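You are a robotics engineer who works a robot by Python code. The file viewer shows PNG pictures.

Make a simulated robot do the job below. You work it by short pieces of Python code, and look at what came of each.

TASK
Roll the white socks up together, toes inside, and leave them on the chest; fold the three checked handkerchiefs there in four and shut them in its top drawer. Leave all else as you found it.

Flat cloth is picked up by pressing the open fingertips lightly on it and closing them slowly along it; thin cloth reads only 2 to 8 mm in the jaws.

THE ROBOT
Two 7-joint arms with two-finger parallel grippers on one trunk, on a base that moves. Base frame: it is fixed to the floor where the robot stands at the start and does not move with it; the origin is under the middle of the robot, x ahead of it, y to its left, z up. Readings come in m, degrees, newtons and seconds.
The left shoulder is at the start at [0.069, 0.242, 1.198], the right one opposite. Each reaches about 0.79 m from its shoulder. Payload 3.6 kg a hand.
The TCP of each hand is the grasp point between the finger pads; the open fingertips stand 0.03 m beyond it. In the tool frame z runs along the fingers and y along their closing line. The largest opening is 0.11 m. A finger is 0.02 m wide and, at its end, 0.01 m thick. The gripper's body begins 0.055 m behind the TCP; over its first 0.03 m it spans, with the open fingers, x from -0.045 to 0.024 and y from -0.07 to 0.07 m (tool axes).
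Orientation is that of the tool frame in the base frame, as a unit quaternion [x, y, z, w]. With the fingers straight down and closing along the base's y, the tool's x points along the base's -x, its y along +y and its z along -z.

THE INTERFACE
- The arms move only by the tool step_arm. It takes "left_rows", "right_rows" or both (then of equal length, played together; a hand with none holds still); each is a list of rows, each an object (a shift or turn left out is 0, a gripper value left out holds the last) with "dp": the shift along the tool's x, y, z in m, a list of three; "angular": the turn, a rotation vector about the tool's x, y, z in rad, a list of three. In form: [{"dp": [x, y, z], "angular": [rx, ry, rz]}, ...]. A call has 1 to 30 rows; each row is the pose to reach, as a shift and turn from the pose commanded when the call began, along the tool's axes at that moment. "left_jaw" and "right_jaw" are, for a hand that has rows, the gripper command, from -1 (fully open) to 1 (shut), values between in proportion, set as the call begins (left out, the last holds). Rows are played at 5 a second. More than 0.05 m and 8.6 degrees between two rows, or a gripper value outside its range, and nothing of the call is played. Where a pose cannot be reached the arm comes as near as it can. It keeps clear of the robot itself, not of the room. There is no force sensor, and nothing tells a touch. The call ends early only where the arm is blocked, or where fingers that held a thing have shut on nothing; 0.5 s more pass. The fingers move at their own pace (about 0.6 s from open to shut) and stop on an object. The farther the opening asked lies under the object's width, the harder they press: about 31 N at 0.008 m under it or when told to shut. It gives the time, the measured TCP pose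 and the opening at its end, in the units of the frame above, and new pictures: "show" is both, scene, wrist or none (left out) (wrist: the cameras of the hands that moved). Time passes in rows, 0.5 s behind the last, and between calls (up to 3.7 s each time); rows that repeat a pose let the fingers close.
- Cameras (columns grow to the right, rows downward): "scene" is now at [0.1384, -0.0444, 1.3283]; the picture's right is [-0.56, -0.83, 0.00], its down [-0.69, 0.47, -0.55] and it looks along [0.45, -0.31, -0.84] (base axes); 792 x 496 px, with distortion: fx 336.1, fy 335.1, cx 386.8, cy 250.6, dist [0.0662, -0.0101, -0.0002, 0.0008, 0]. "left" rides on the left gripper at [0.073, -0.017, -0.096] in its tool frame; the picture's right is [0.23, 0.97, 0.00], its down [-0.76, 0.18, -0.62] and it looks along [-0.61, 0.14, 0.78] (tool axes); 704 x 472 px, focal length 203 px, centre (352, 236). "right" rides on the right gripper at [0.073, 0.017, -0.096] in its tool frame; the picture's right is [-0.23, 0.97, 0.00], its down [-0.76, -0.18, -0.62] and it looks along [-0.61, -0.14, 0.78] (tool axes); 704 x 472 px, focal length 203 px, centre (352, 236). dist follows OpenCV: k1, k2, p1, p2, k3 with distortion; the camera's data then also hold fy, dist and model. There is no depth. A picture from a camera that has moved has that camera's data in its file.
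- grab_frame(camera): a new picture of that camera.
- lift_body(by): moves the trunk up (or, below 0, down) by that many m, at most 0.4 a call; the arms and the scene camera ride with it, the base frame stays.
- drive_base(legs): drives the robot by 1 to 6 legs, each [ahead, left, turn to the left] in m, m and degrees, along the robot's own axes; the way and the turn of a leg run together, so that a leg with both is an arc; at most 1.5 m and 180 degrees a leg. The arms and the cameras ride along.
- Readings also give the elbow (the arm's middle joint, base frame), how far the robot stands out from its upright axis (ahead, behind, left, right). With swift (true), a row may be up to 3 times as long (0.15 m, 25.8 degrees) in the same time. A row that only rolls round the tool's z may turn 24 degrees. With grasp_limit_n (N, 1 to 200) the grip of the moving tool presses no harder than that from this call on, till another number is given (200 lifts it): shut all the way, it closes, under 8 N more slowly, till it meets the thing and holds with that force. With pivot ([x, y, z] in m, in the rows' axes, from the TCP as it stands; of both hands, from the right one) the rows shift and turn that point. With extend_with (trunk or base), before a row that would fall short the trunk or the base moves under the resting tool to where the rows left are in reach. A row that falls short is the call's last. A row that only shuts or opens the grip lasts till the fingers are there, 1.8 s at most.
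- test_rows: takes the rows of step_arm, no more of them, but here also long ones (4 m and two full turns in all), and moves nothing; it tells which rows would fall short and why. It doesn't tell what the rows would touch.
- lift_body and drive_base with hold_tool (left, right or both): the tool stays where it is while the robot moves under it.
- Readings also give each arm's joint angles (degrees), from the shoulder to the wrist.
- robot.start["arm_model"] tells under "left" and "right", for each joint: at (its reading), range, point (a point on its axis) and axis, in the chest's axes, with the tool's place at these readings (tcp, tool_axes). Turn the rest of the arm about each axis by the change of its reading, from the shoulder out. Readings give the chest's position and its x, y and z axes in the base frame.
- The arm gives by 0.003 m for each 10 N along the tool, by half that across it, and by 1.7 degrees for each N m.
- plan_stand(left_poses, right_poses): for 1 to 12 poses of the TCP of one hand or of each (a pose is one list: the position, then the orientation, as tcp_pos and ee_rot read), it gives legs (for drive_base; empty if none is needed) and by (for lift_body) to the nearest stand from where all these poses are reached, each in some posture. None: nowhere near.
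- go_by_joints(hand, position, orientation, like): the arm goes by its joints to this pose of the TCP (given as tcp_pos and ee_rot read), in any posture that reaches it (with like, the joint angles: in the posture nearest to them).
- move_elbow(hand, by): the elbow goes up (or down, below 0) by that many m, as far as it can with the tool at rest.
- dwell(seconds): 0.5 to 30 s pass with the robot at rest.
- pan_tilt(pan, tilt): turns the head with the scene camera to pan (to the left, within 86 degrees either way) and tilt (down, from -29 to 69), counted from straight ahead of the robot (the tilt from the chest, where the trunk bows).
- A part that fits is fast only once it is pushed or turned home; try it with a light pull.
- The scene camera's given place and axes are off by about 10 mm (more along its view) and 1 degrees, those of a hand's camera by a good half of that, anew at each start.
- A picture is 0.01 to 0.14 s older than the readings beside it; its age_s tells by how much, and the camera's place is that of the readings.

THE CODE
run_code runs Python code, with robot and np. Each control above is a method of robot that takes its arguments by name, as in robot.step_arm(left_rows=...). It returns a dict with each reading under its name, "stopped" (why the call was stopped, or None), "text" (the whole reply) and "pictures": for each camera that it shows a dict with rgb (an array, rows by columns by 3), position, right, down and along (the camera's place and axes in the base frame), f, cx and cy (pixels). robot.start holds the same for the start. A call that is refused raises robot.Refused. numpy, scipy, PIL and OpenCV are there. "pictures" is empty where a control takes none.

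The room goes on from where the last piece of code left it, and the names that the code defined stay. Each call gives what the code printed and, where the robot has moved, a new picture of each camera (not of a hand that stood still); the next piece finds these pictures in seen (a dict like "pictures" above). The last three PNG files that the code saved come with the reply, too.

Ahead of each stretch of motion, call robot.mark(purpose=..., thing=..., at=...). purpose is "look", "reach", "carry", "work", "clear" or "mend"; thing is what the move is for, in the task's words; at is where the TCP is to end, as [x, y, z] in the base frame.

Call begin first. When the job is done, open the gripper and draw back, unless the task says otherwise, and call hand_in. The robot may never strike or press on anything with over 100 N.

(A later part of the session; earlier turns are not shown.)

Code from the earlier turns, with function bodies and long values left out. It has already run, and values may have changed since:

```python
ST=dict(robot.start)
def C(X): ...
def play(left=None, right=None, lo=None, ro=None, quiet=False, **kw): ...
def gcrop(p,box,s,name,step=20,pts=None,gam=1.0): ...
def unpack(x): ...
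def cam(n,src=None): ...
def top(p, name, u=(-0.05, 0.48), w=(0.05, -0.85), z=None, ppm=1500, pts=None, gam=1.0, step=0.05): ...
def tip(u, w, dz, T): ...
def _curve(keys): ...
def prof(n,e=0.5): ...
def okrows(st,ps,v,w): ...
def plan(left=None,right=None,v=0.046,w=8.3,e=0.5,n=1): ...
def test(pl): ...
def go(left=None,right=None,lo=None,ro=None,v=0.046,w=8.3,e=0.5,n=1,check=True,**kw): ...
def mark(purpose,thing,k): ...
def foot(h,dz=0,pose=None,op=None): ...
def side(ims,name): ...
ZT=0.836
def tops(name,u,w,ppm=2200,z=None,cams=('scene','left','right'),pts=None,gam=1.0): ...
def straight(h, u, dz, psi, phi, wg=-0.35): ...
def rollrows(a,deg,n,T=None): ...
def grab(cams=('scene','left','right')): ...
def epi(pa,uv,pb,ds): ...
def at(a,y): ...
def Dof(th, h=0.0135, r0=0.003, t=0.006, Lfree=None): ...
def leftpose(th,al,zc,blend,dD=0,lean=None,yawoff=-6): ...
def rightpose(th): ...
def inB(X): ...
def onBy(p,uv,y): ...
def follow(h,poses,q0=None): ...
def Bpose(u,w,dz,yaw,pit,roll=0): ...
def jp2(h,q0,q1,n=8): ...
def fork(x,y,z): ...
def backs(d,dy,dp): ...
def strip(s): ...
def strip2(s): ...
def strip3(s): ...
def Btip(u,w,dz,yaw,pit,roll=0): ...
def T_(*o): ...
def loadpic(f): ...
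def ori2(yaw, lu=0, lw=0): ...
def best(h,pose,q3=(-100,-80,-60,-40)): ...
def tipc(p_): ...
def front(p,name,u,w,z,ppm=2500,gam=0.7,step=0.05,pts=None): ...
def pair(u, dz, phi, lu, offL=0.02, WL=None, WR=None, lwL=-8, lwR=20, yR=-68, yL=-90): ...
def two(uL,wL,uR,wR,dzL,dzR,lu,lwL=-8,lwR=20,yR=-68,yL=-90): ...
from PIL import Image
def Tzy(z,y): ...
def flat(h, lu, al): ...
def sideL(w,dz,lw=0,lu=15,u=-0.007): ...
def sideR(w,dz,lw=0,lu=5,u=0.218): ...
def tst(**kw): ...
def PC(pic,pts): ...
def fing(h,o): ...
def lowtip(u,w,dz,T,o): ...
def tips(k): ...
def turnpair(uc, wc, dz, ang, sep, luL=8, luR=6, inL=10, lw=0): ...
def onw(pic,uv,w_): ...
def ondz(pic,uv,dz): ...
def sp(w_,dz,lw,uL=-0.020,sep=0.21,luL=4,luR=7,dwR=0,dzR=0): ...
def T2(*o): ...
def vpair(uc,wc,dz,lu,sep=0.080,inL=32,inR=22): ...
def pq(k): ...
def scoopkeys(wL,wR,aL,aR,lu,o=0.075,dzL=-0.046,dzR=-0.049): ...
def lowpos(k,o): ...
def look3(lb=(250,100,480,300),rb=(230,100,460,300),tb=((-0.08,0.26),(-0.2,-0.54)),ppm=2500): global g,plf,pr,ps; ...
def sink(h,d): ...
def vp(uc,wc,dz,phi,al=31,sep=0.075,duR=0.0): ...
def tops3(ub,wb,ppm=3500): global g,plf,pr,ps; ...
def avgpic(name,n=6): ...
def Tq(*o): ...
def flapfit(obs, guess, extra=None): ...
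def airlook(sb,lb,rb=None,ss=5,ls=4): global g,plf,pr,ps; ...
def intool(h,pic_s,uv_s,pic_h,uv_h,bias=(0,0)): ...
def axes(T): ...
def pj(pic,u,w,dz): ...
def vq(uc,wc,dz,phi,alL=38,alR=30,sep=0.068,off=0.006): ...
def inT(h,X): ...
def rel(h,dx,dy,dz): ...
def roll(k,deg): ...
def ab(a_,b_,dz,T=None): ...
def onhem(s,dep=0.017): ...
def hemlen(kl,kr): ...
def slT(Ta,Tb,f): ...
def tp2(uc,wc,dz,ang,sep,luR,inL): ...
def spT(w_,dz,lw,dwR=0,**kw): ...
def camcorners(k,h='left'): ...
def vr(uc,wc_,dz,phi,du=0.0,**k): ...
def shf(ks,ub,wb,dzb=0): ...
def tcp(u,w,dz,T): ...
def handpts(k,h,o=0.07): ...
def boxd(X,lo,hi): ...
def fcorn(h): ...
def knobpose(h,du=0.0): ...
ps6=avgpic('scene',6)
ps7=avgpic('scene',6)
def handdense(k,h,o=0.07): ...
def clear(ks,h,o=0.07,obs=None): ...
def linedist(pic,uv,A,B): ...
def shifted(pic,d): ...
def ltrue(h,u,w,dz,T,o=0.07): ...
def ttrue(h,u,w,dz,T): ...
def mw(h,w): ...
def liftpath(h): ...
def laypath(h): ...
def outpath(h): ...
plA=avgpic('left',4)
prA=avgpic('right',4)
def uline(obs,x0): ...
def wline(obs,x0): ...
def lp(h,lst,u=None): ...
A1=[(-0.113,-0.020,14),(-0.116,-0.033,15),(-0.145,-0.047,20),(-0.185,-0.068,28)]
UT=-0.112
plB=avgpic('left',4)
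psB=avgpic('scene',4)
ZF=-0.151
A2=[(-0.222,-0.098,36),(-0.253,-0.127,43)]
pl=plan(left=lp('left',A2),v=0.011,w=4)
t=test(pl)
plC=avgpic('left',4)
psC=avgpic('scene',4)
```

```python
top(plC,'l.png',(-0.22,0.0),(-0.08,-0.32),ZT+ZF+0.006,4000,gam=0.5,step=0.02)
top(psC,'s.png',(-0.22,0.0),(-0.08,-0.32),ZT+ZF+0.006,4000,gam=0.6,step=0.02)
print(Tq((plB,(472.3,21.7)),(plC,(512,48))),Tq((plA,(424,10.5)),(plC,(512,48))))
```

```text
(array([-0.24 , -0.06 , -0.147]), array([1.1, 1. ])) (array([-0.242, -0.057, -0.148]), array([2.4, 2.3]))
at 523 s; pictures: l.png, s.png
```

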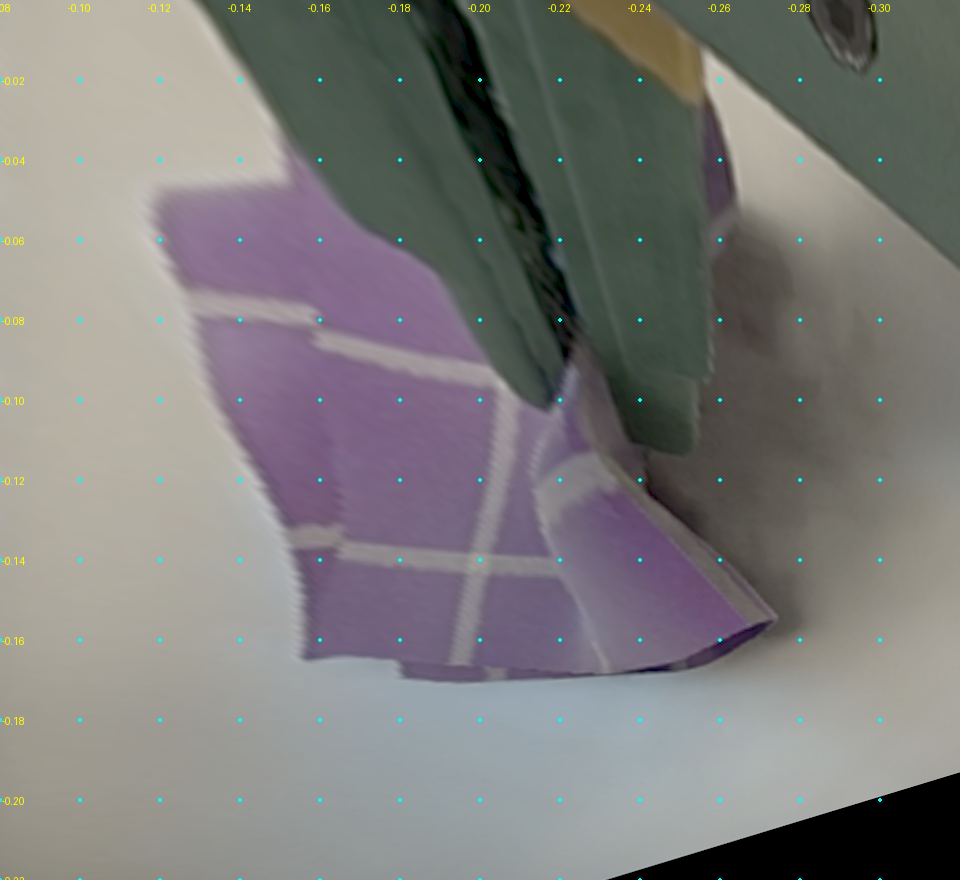

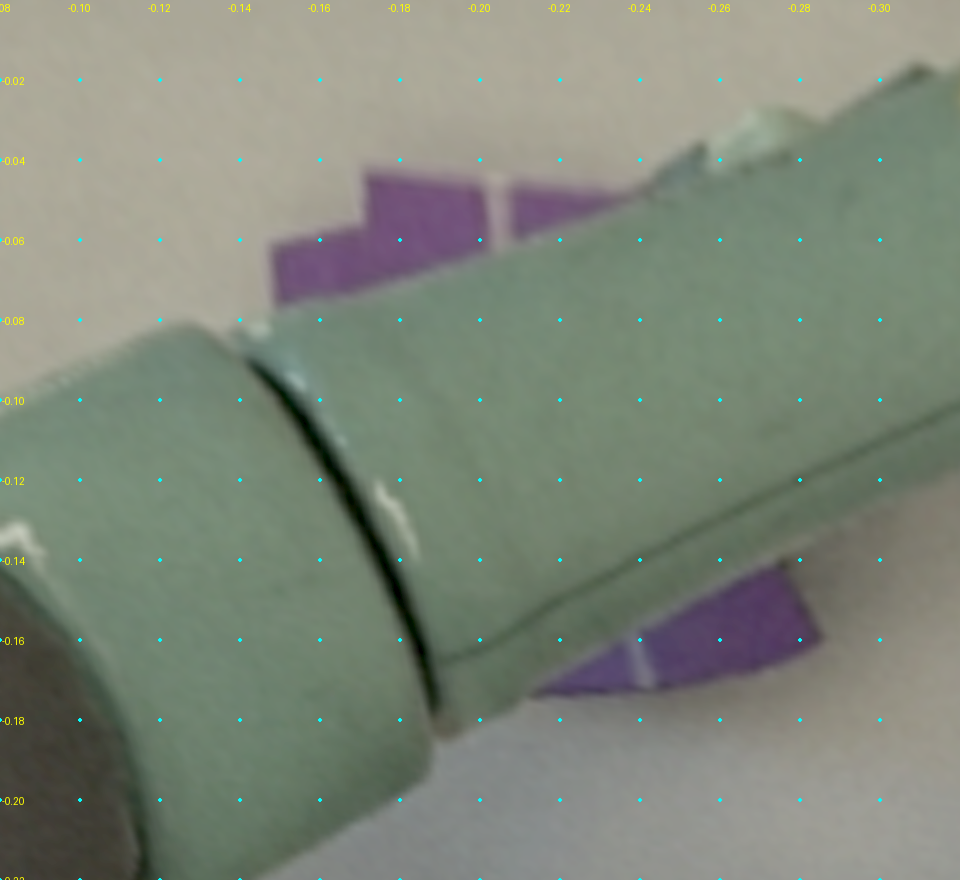

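```python
h='left'
k1=lp(h,[(-0.254,-0.122,43)])
ko=lp(h,[(-0.275,-0.115,43),(-0.292,-0.098,41)])
kw=[tip(-0.115,-0.285,-0.04,flat(h,30,-80)),tip(-0.115,-0.25,0.02,flat(h,30,-45)),tip(-0.11,-0.235,0.04,flat(h,52,3))]
pa=plan(left=k1+ko+kw,v=0.03,w=8); print(len(pa['left']),test(pa)); print(clear(pa['left'],h,0.026))
print('yellow',min(boxd(handdense(k,'left',0.026),(-0.042,-0.455,-0.027),(0.1,-0.315,0.02)) for k in pa['left']))
mark('clear','purple handkerchief',ko[-1])
r=play(k1*2,lo=0.026,quiet=True); print(ST['left_opening'])
r=go(left=ko,v=0.011,w=4)
plD=avgpic('left',4)
gcrop(plD,(200,0,620,320),3.2,'l.png',step=20,gam=0.55)
```

```text
18 every row is in reach
{'panel': (0.024, 0), 'wl': (0.145, 17), 'wr': (0.251, 1), 'slab': (0.064, 1), 'floor': (0.017, 0)}
yellow 0.021798366104531237
0.0256
left err [ 0.     -0.0001 -0.001 ] deg 0.3
left C [-0.112  -0.3117  0.7596] z [-0.    0.66 -0.75] y [0.   0.75 0.66] open 0.0256 q [  37   -5  -69   55   63 -142  112]
t 525.5 chest [-0.0346, -0.3174, 1.2596]
at 525 s; pictures: scene, left, l.png
```

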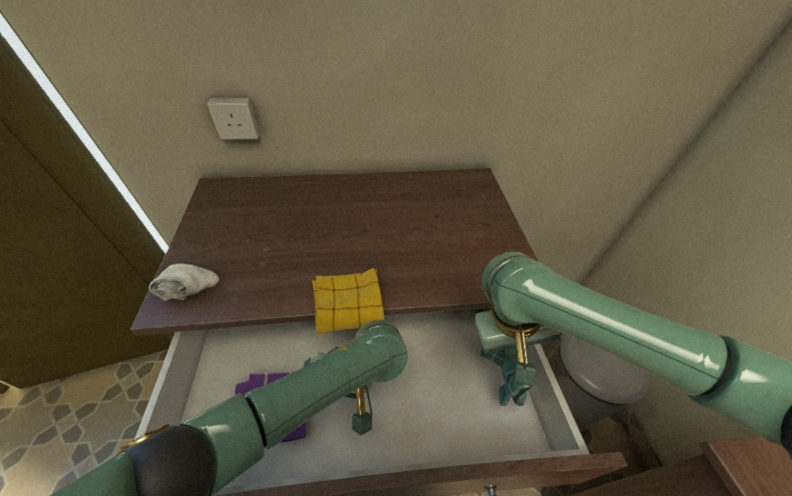

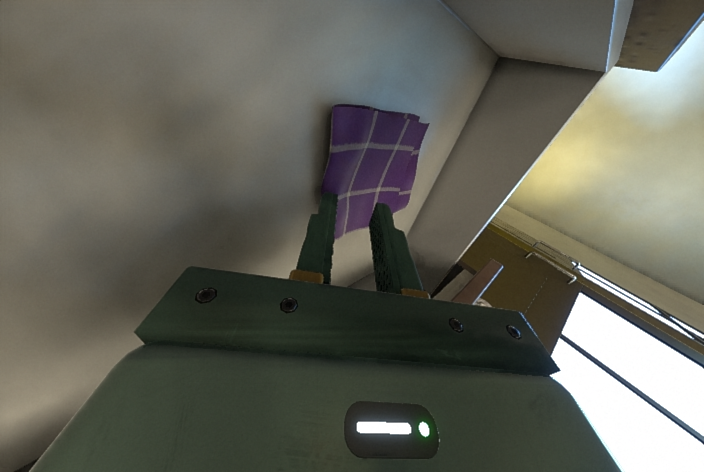

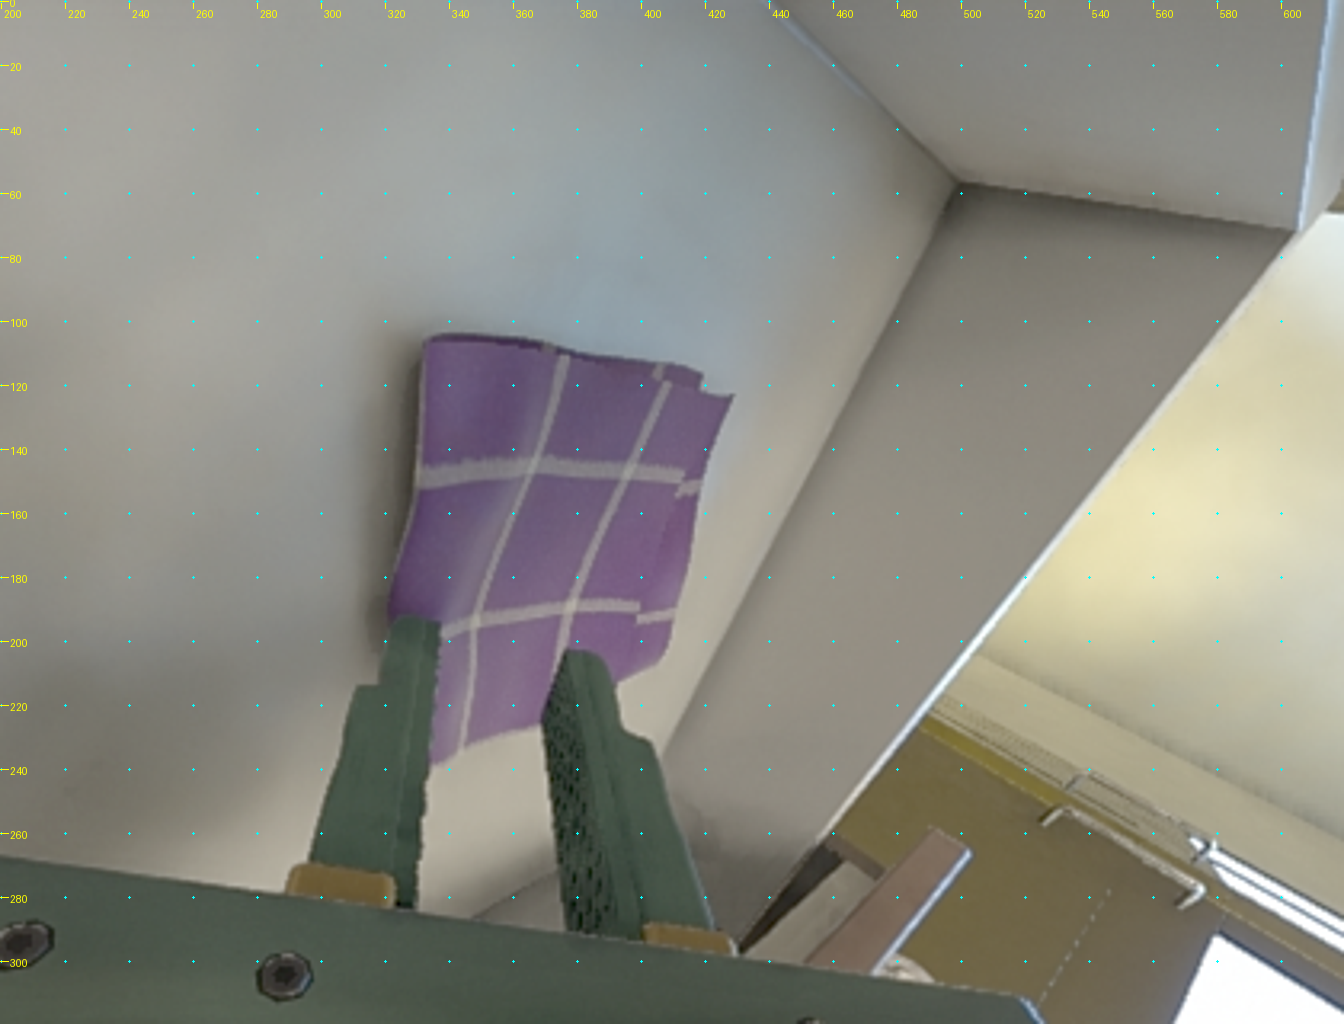

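```python
A1r=[(-0.116,-0.018,14),(-0.118,-0.034,15),(-0.147,-0.048,20),(-0.187,-0.069,28)]
pr=plan(right=lp('right',A1r),v=0.011,w=4)['right']
pll=plan(left=kw,v=0.03,w=8,n=len(pr))['left']
n=max(len(pr),len(pll)); pr=plan(right=lp('right',A1r),v=0.011,w=4,n=n)['right']
t=test({'left':pll,'right':pr}); print(len(pll),len(pr),t); assert t.startswith('every row')
print(clear(pll,'left',0.07),clear(pr,'right',0.003))
print('yellow',min(boxd(handdense(k,'left',0.07),(-0.042,-0.455,-0.027),(0.1,-0.315,0.02)) for k in pll))
mark('carry','teal handkerchief',lp('right',A2)[-1])
r=play(pll,pr,lo=0.07)
prB=avgpic('right',4); psB2=avgpic('scene',5)
gcrop(prB,(100,0,520,320),3.2,'r.png',step=20,gam=0.55)
gcrop(psB2,(400,300,580,450),6,'s.png',step=10,gam=0.55)
top(psB2,'t.png',(-0.22,0.0),(-0.08,-0.36),ZT+ZF+0.01,4000,gam=0.6,step=0.02)
```

```text
17 17 every row is in reach
{'panel': (0.034, 0), 'wl': (0.145, 16), 'wr': (0.278, 0), 'slab': (0.069, 0), 'floor': (0.04, 0)} {'panel': (0.062, 16), 'wl': (0.426, 16), 'wr': (0.049, 5), 'slab': (0.067, 15), 'floor': (0.076, 16)}
yellow 0.027066411148592116
left err [-0.0006 -0.0004 -0.0008] deg 0.2
right err [ 0.0008  0.     -0.0007] deg 0.2
left C [-0.1342 -0.2341  0.8937] z [ 0.79 -0.04 -0.62] y [ 0.62 -0.04  0.79] open 0.0699 q [  59   45 -114  131   17 -104   48]
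right C [-0.1112 -0.5959  0.7928] z [-0.   -0.47 -0.88] y [-0.    0.88 -0.47] open 0.0027 q [  37   23  -67   90   76 -139  110]
t 529.9 chest [-0.0347, -0.3172, 1.26]
at 530 s; pictures: scene, right, left, r.png, s.png, t.png
```

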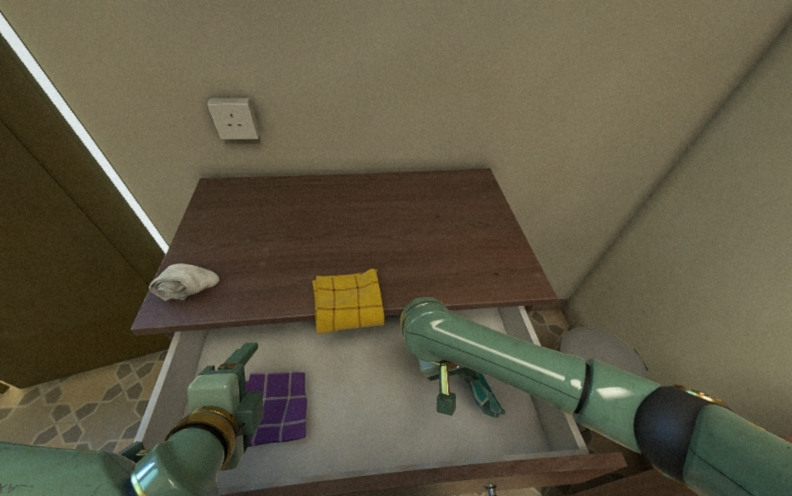

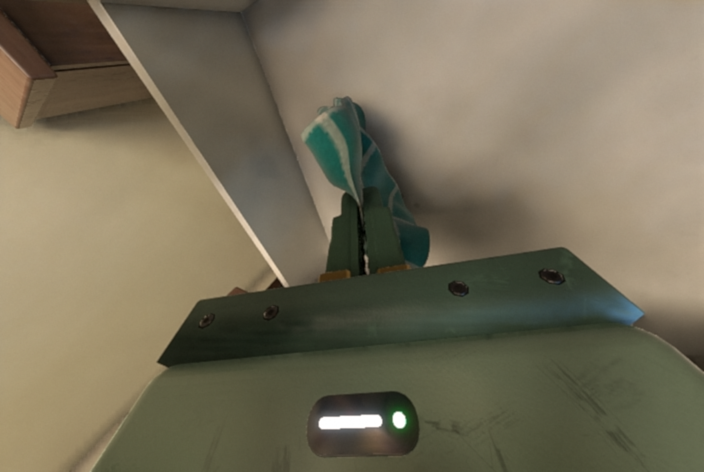

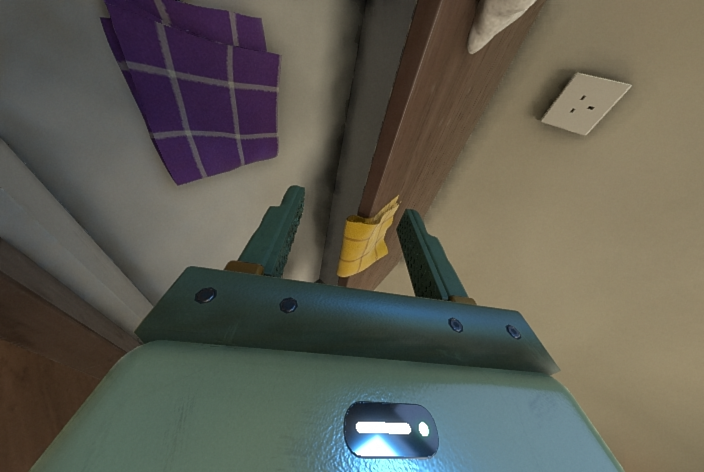

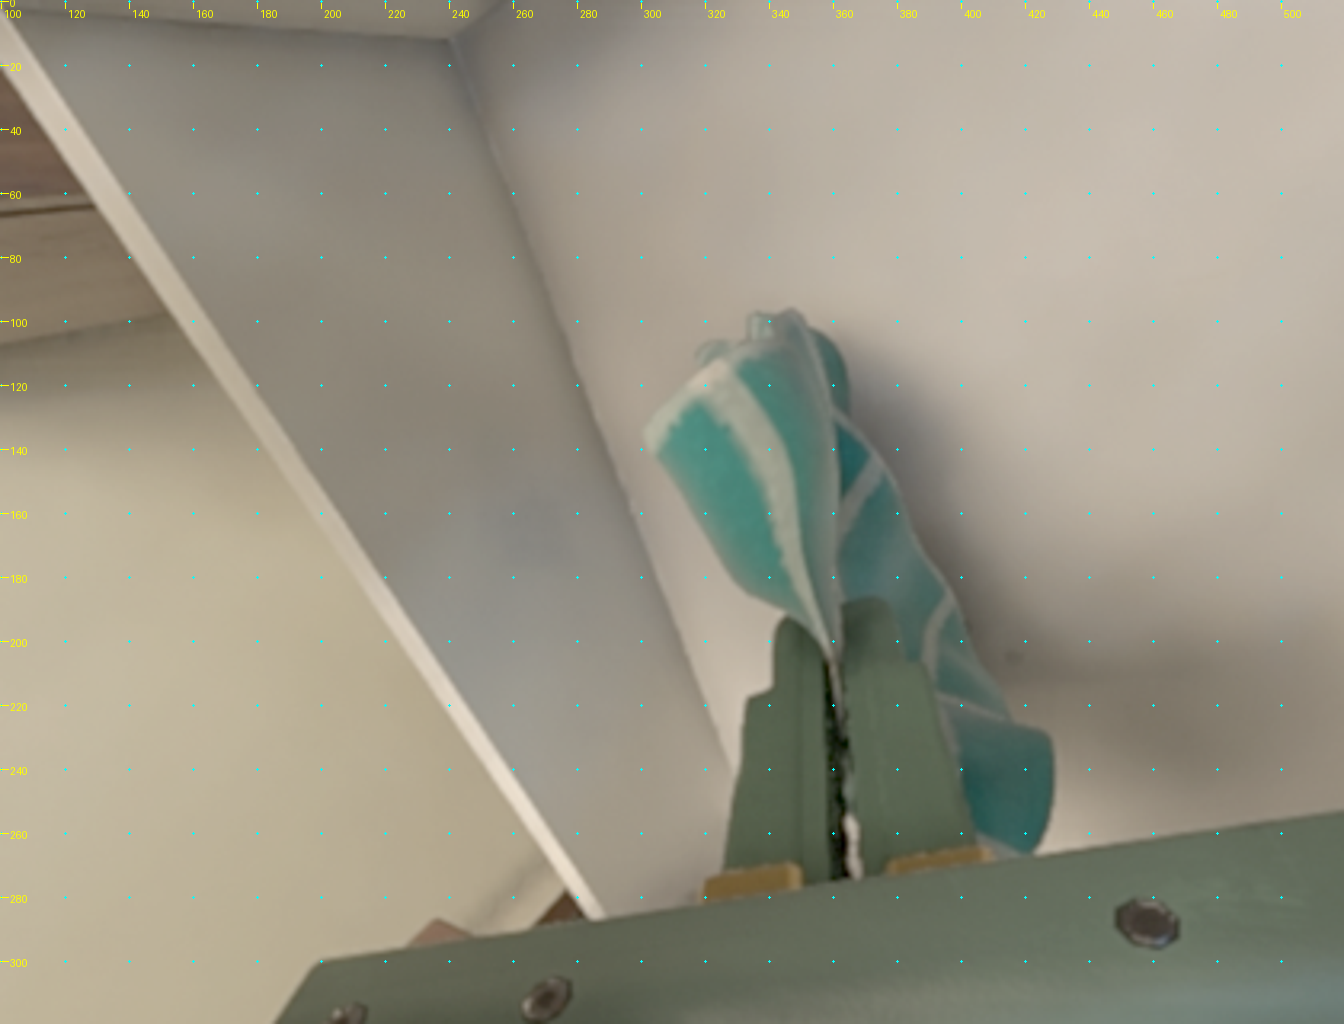

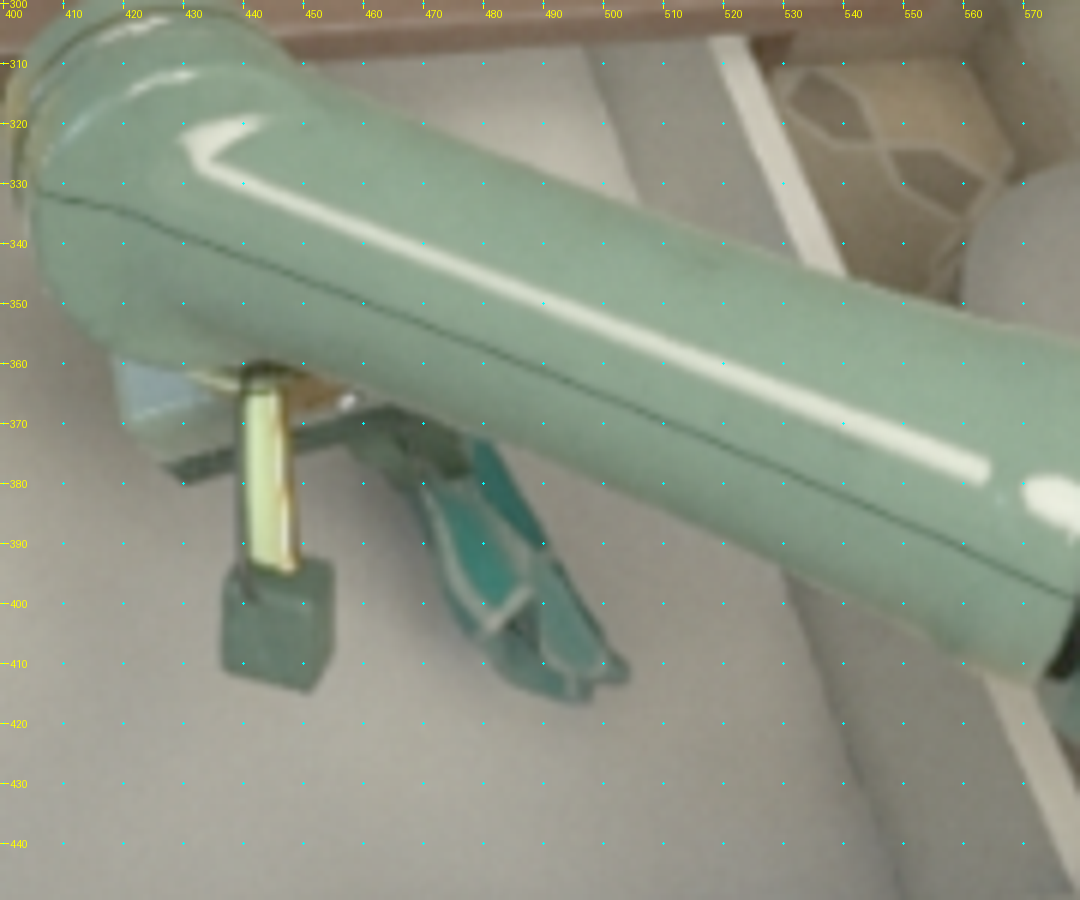

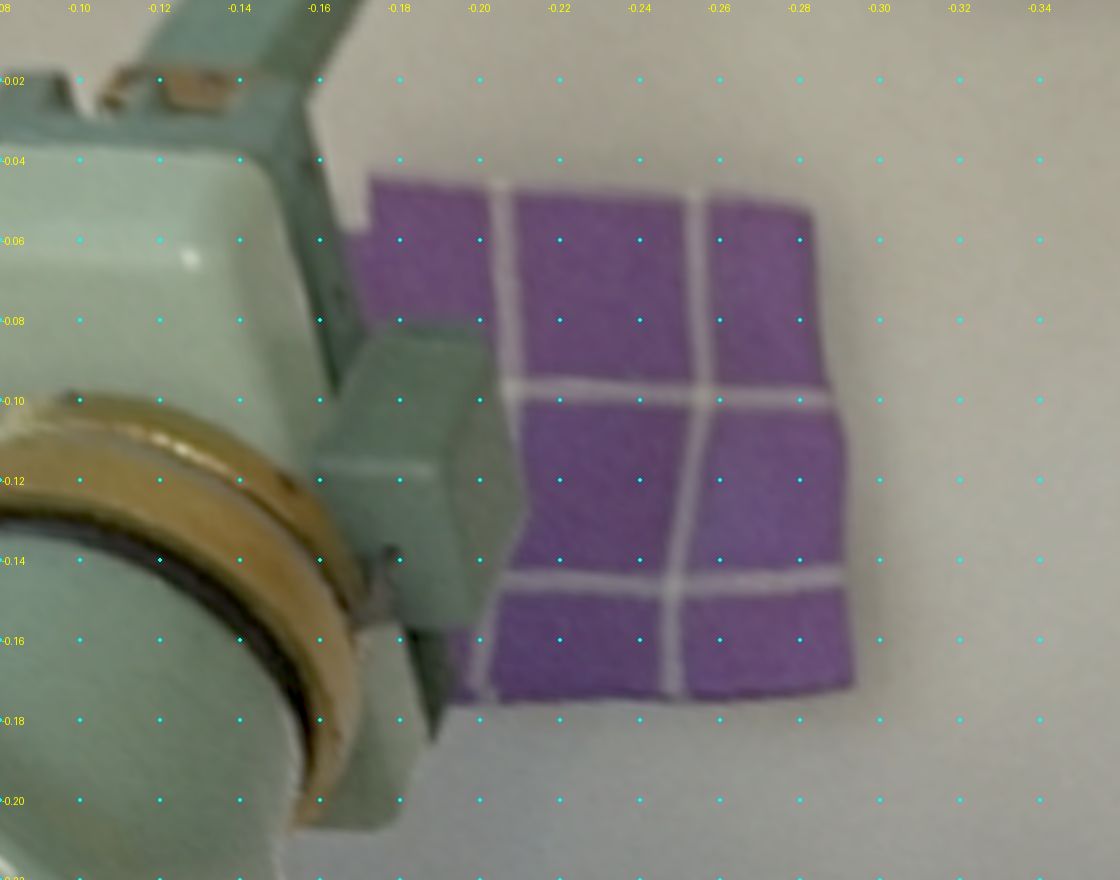

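```python
print('floor line',uline([(prA,(302,0)),(prA,(327,105)),(prB,(241,12)),(prB,(329,240))],(-0.738,-0.15)))
print('floor+scene',uline([(prB,(241,12)),(prB,(329,240)),(ps6,(500,316)),(ps6,(542,428))],(-0.738,-0.15)))
print(onw(prB,(241,12),-0.741),onw(prB,(329,240),-0.741),pj(prB,0,-0.798,-0.021))
plE=avgpic('left',4)
top(plE,'t.png',(-0.22,0.0),(-0.10,-0.36),ZT+ZF+0.01,4000,gam=0.55,step=0.02)
print([ (uv,Tq((prB,uv),(psB2,s))) for uv,s in (((302,136),(488,397)),((319,108),(504,411)),((336,98),(497,415)))])
print([ondz(prB,uv,ZF+0.005).round(3) for uv in ((364,115),(380,150),(396,185),(415,222))])
```

```text
floor line (array([-0.7397, -0.152 ]), array([-0.8,  1. , -0.1,  0.3]))
floor+scene (array([-0.7429, -0.1551]), array([-0.1,  0.3,  0.2, -0.2]))
[-0.2418 -0.741  -0.1534] [ 0.0216 -0.741  -0.1527] [[236.9 285.4]]
[((302, 136), (array([-0.162, -0.619, -0.045]), array([0.6, 0.2]))), ((319, 108), (array([-0.163, -0.672, -0.133]), array([0.1, 0. ]))), ((336, 98), (array([-0.166, -0.66 , -0.145]), array([0.4, 0.2])))]
[array([-0.15 , -0.637, -0.146]), array([-0.12 , -0.626, -0.146]), array([-0.084, -0.614, -0.146]), array([-0.04 , -0.597, -0.146])]
at 530 s; pictures: t.png
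```

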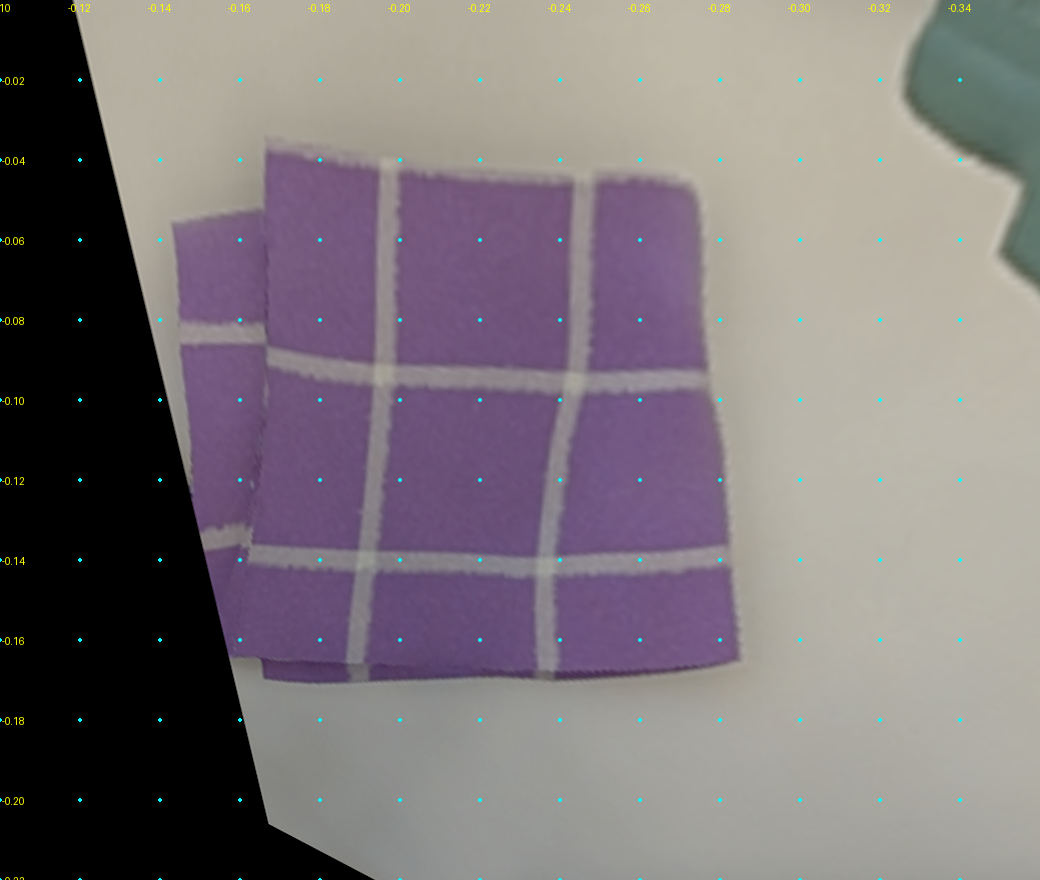

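```python
A2r=[(-0.222,-0.098,36),(-0.25,-0.128,43)]
pl=plan(right=lp('right',A2r),v=0.010,w=4); t=test(pl); print(len(pl['right']),t); assert t.startswith('every row')
print(clear(pl['right'],'right',0.003))
print('yellow',min(boxd(handdense(k,'right',0.003),(-0.042,-0.455,-0.027),(0.1,-0.315,0.02)) for k in pl['right']))
r=play(right=pl['right'])
prC=avgpic('right',4); psC2=avgpic('scene',4); plF=avgpic('left',3)
gcrop(prC,(100,0,520,320),3.2,'r.png',step=20,gam=0.55)
gcrop(psC2,(330,280,550,460),5,'s.png',step=10,gam=0.55)
top(prC,'t.png',(-0.22,0.0),(-0.48,-0.72),ZT+ZF+0.008,4000,gam=0.5,step=0.02)
```

```text
12 every row is in reach
{'panel': (0.024, 10), 'wl': (0.272, 11), 'wr': (0.122, 0), 'slab': (0.064, 9), 'floor': (0.014, 11)}
yellow 0.021999999999999985
right err [ 0.0006 -0.0004 -0.0002] deg 0.2
right C [-0.1114 -0.5269  0.7297] z [-0.   -0.68 -0.73] y [-0.    0.73 -0.68] open 0.0027 q [  40   -2  -78   52   63 -130  108]
t 532.7 chest [-0.0346, -0.317, 1.26]
at 533 s; pictures: scene, right, r.png, s.png, t.png
```

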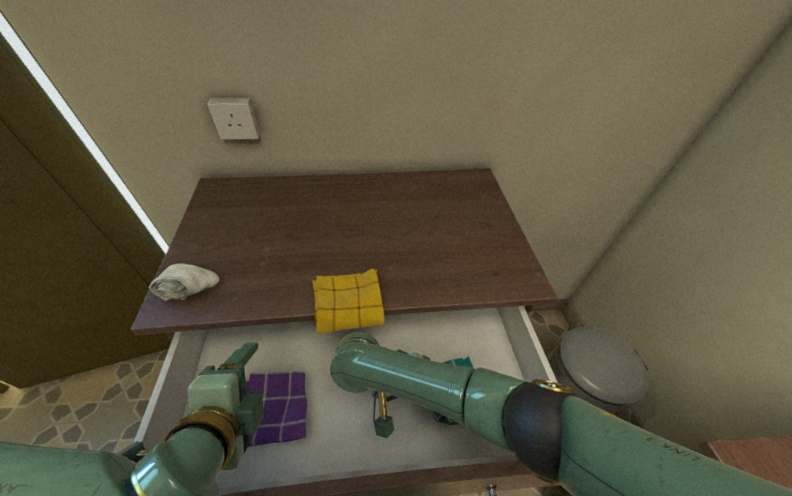

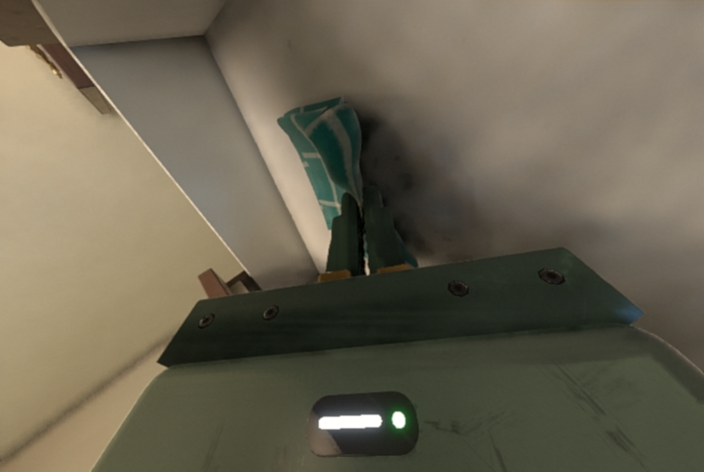

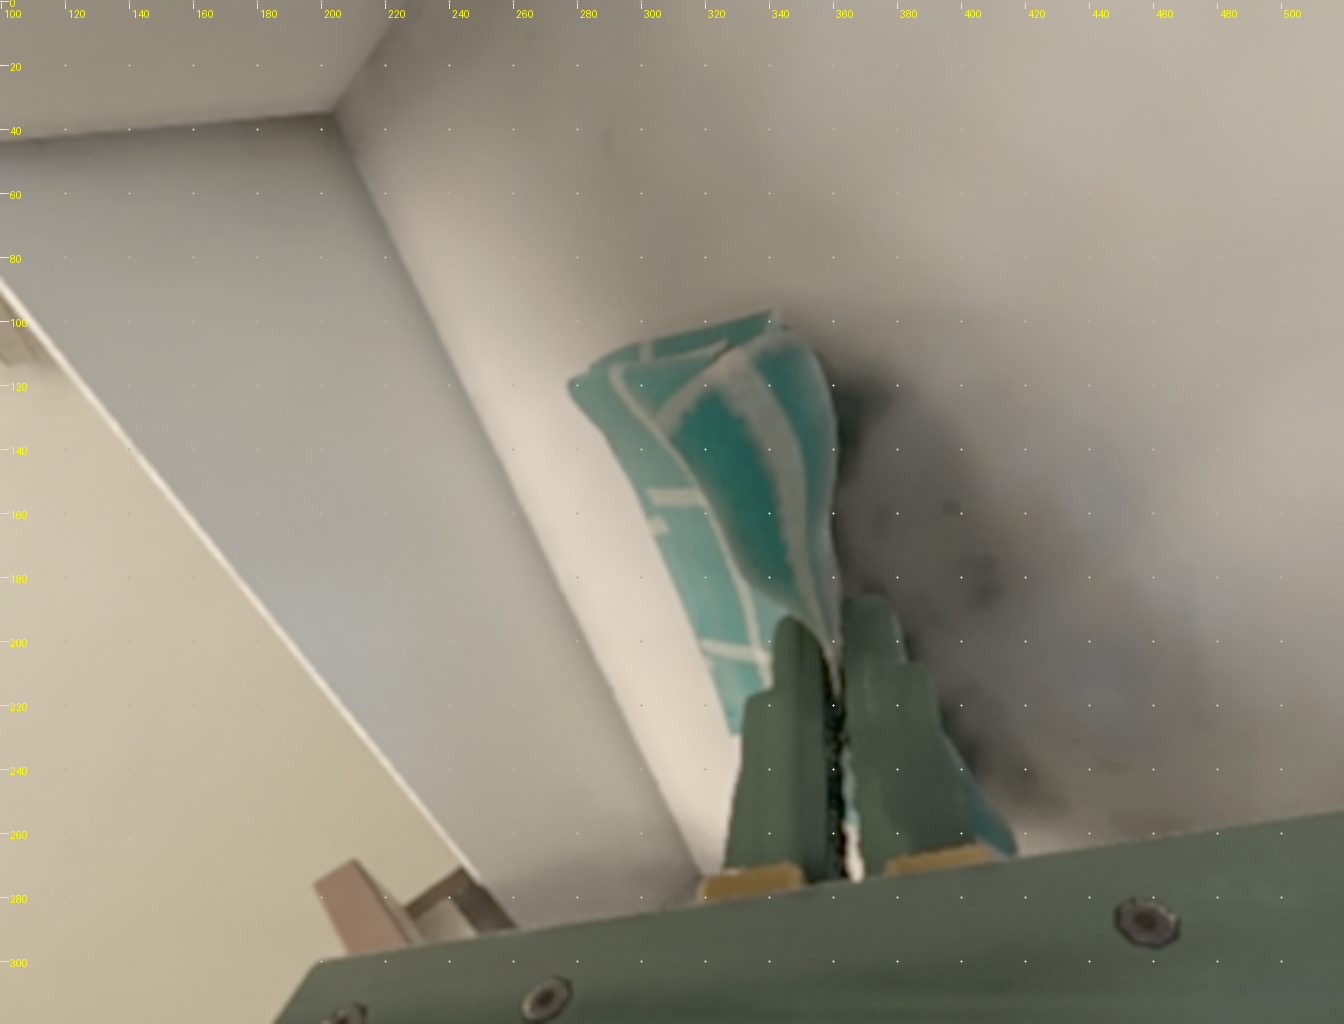

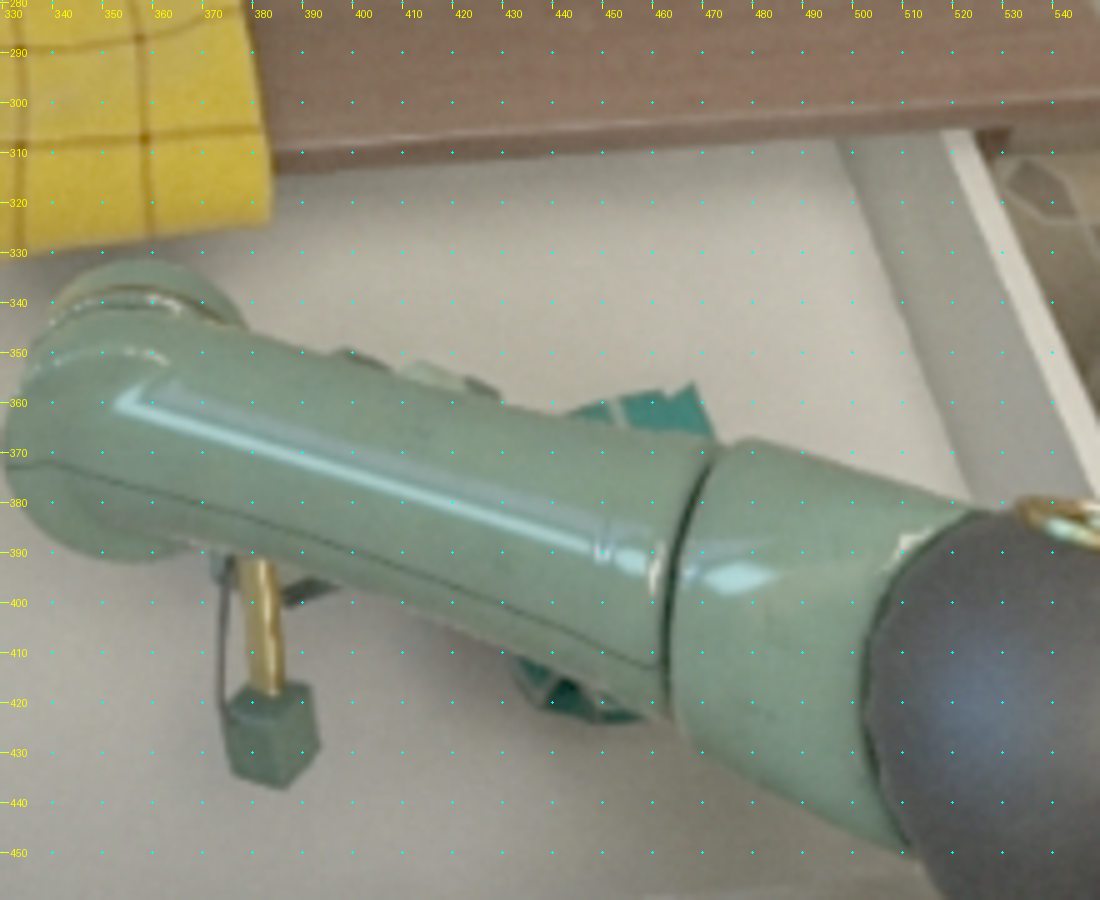

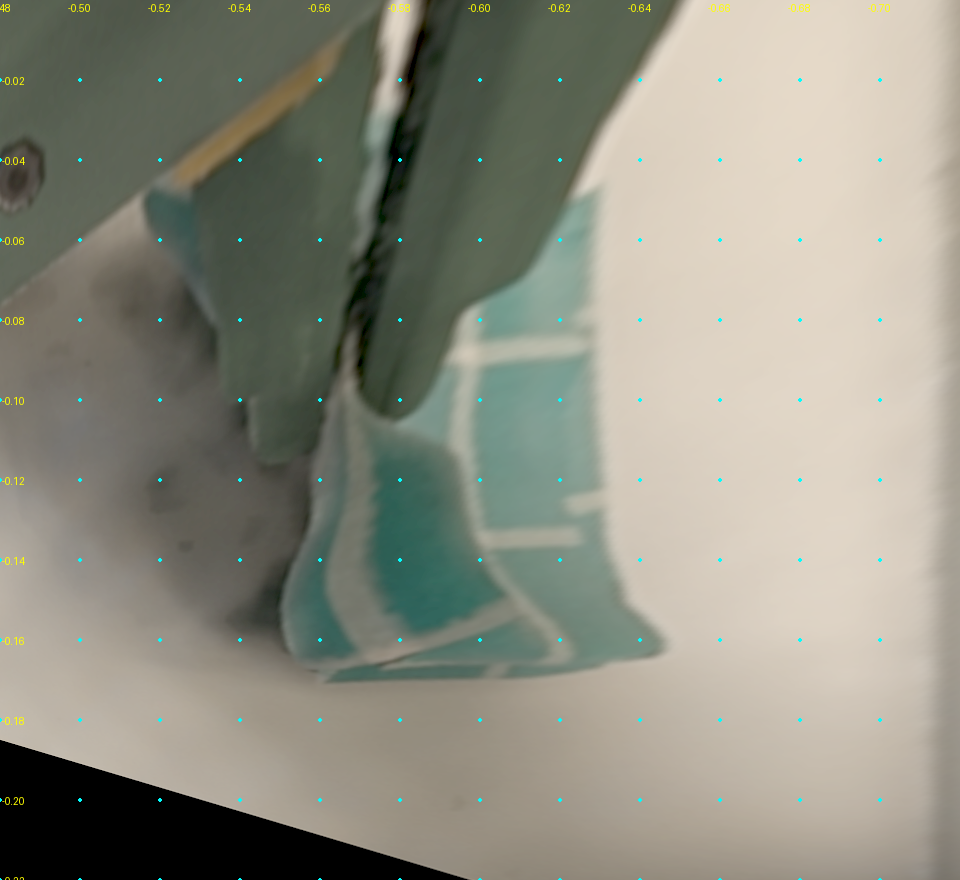

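```python
h='right'
k1=lp(h,[(-0.253,-0.124,43)])
ko=lp(h,[(-0.276,-0.120,43),(-0.296,-0.104,42)])
pa=plan(right=k1+ko,v=0.011,w=4); print(len(pa['right']),test(pa)); print(clear(pa['right'],h,0.026))
mark('clear','teal handkerchief',ko[-1])
r=play(right=k1*2,ro=0.026,quiet=True); print(ST['right_opening'])
r=go(right=ko,v=0.010,w=4)
prD=avgpic('right',4)
gcrop(prD,(100,0,520,320),3.2,'r.png',step=20,gam=0.55)
top(prD,'t.png',(-0.22,0.0),(-0.46,-0.70),ZT+ZF+0.01,4000,gam=0.5,step=0.02)
```

```text
7 every row is in reach
{'panel': (0.024, 0), 'wl': (0.244, 6), 'wr': (0.177, 0), 'slab': (0.064, 1), 'floor': (0.01, 0)}
0.0256
right err [ 0.0003  0.0005 -0.0011] deg 0.3
right C [-0.1117 -0.4804  0.7532] z [ 0.   -0.67 -0.74] y [-0.    0.74 -0.67] open 0.0256 q [  40   -8  -75   49   65 -137  112]
t 535.0 chest [-0.0347, -0.3172, 1.26]
at 535 s; pictures: scene, right, r.png, t.png
```

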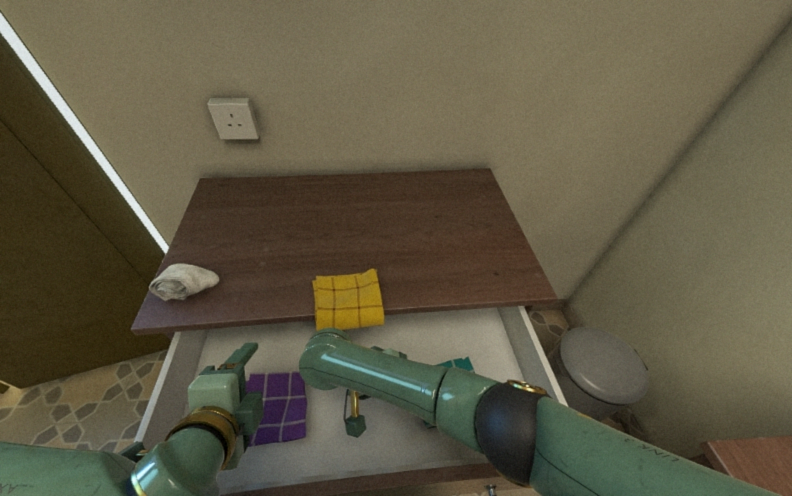

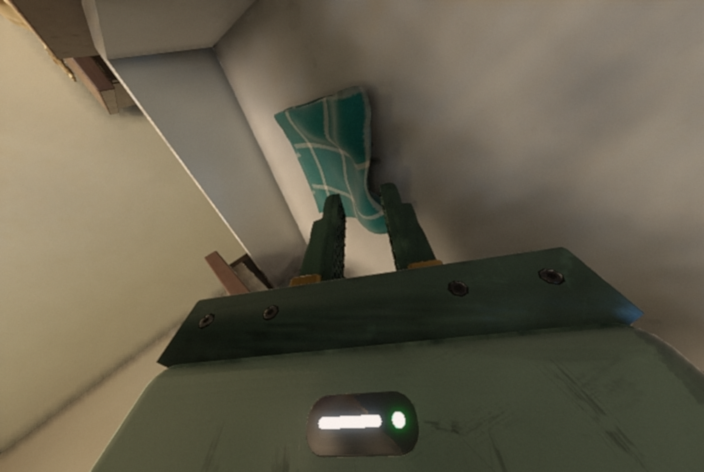

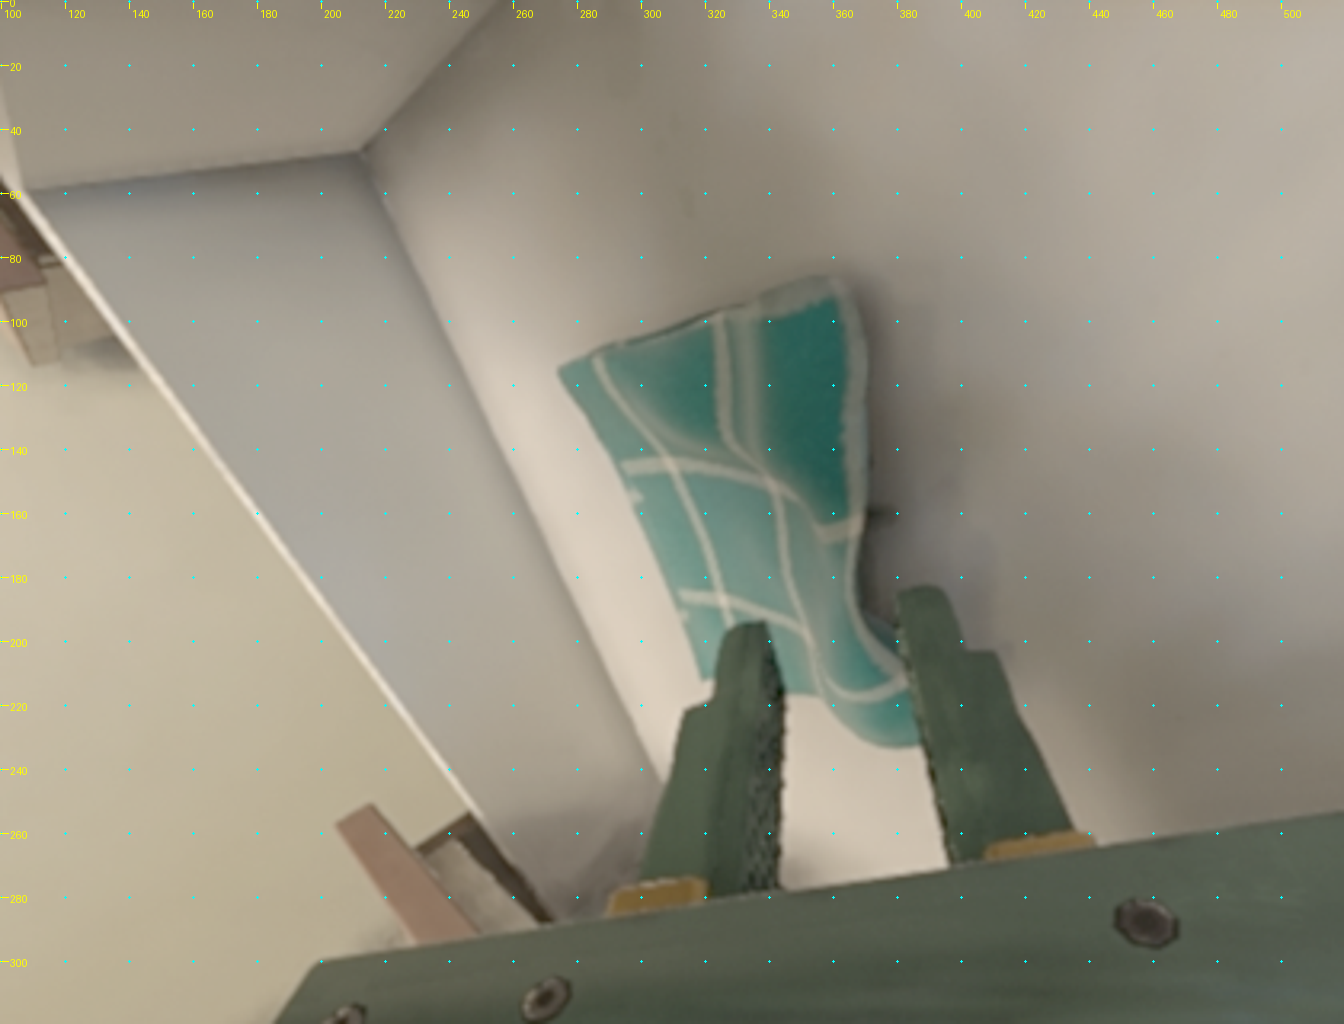

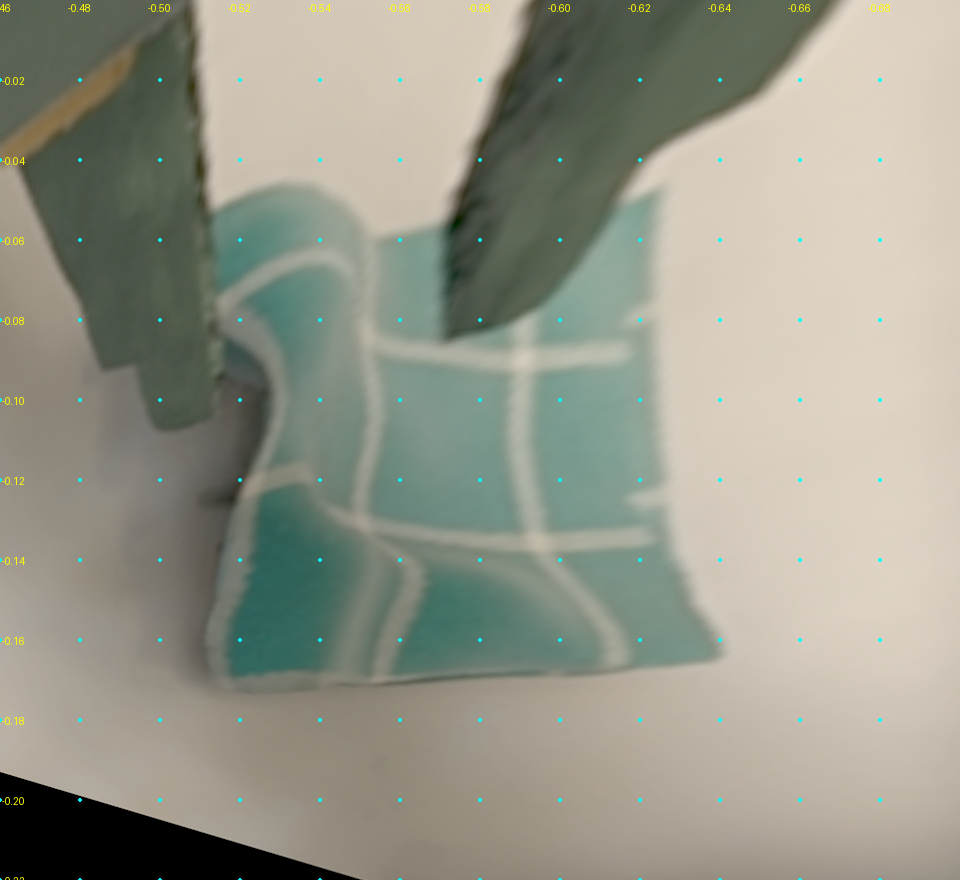

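```python
plG=avgpic('left',4); prD=avgpic('right',8); psD=avgpic('scene',4)
Image.fromarray((255*(plG['rgb']/255.)**0.7).astype(np.uint8)).resize((1408,944),Image.BICUBIC).save('l.png')
gcrop(prD,(260,70,420,250),6,'r.png',step=10,gam=0.6)
print(pj(plG,-0.08,-0.52,-0.14),C(prD['position'])-[0,0,ZT])
```

```text
[[268.8 278.2]] [-0.1798 -0.4114 -0.0199]
at 535 s; pictures: l.png, r.png
```

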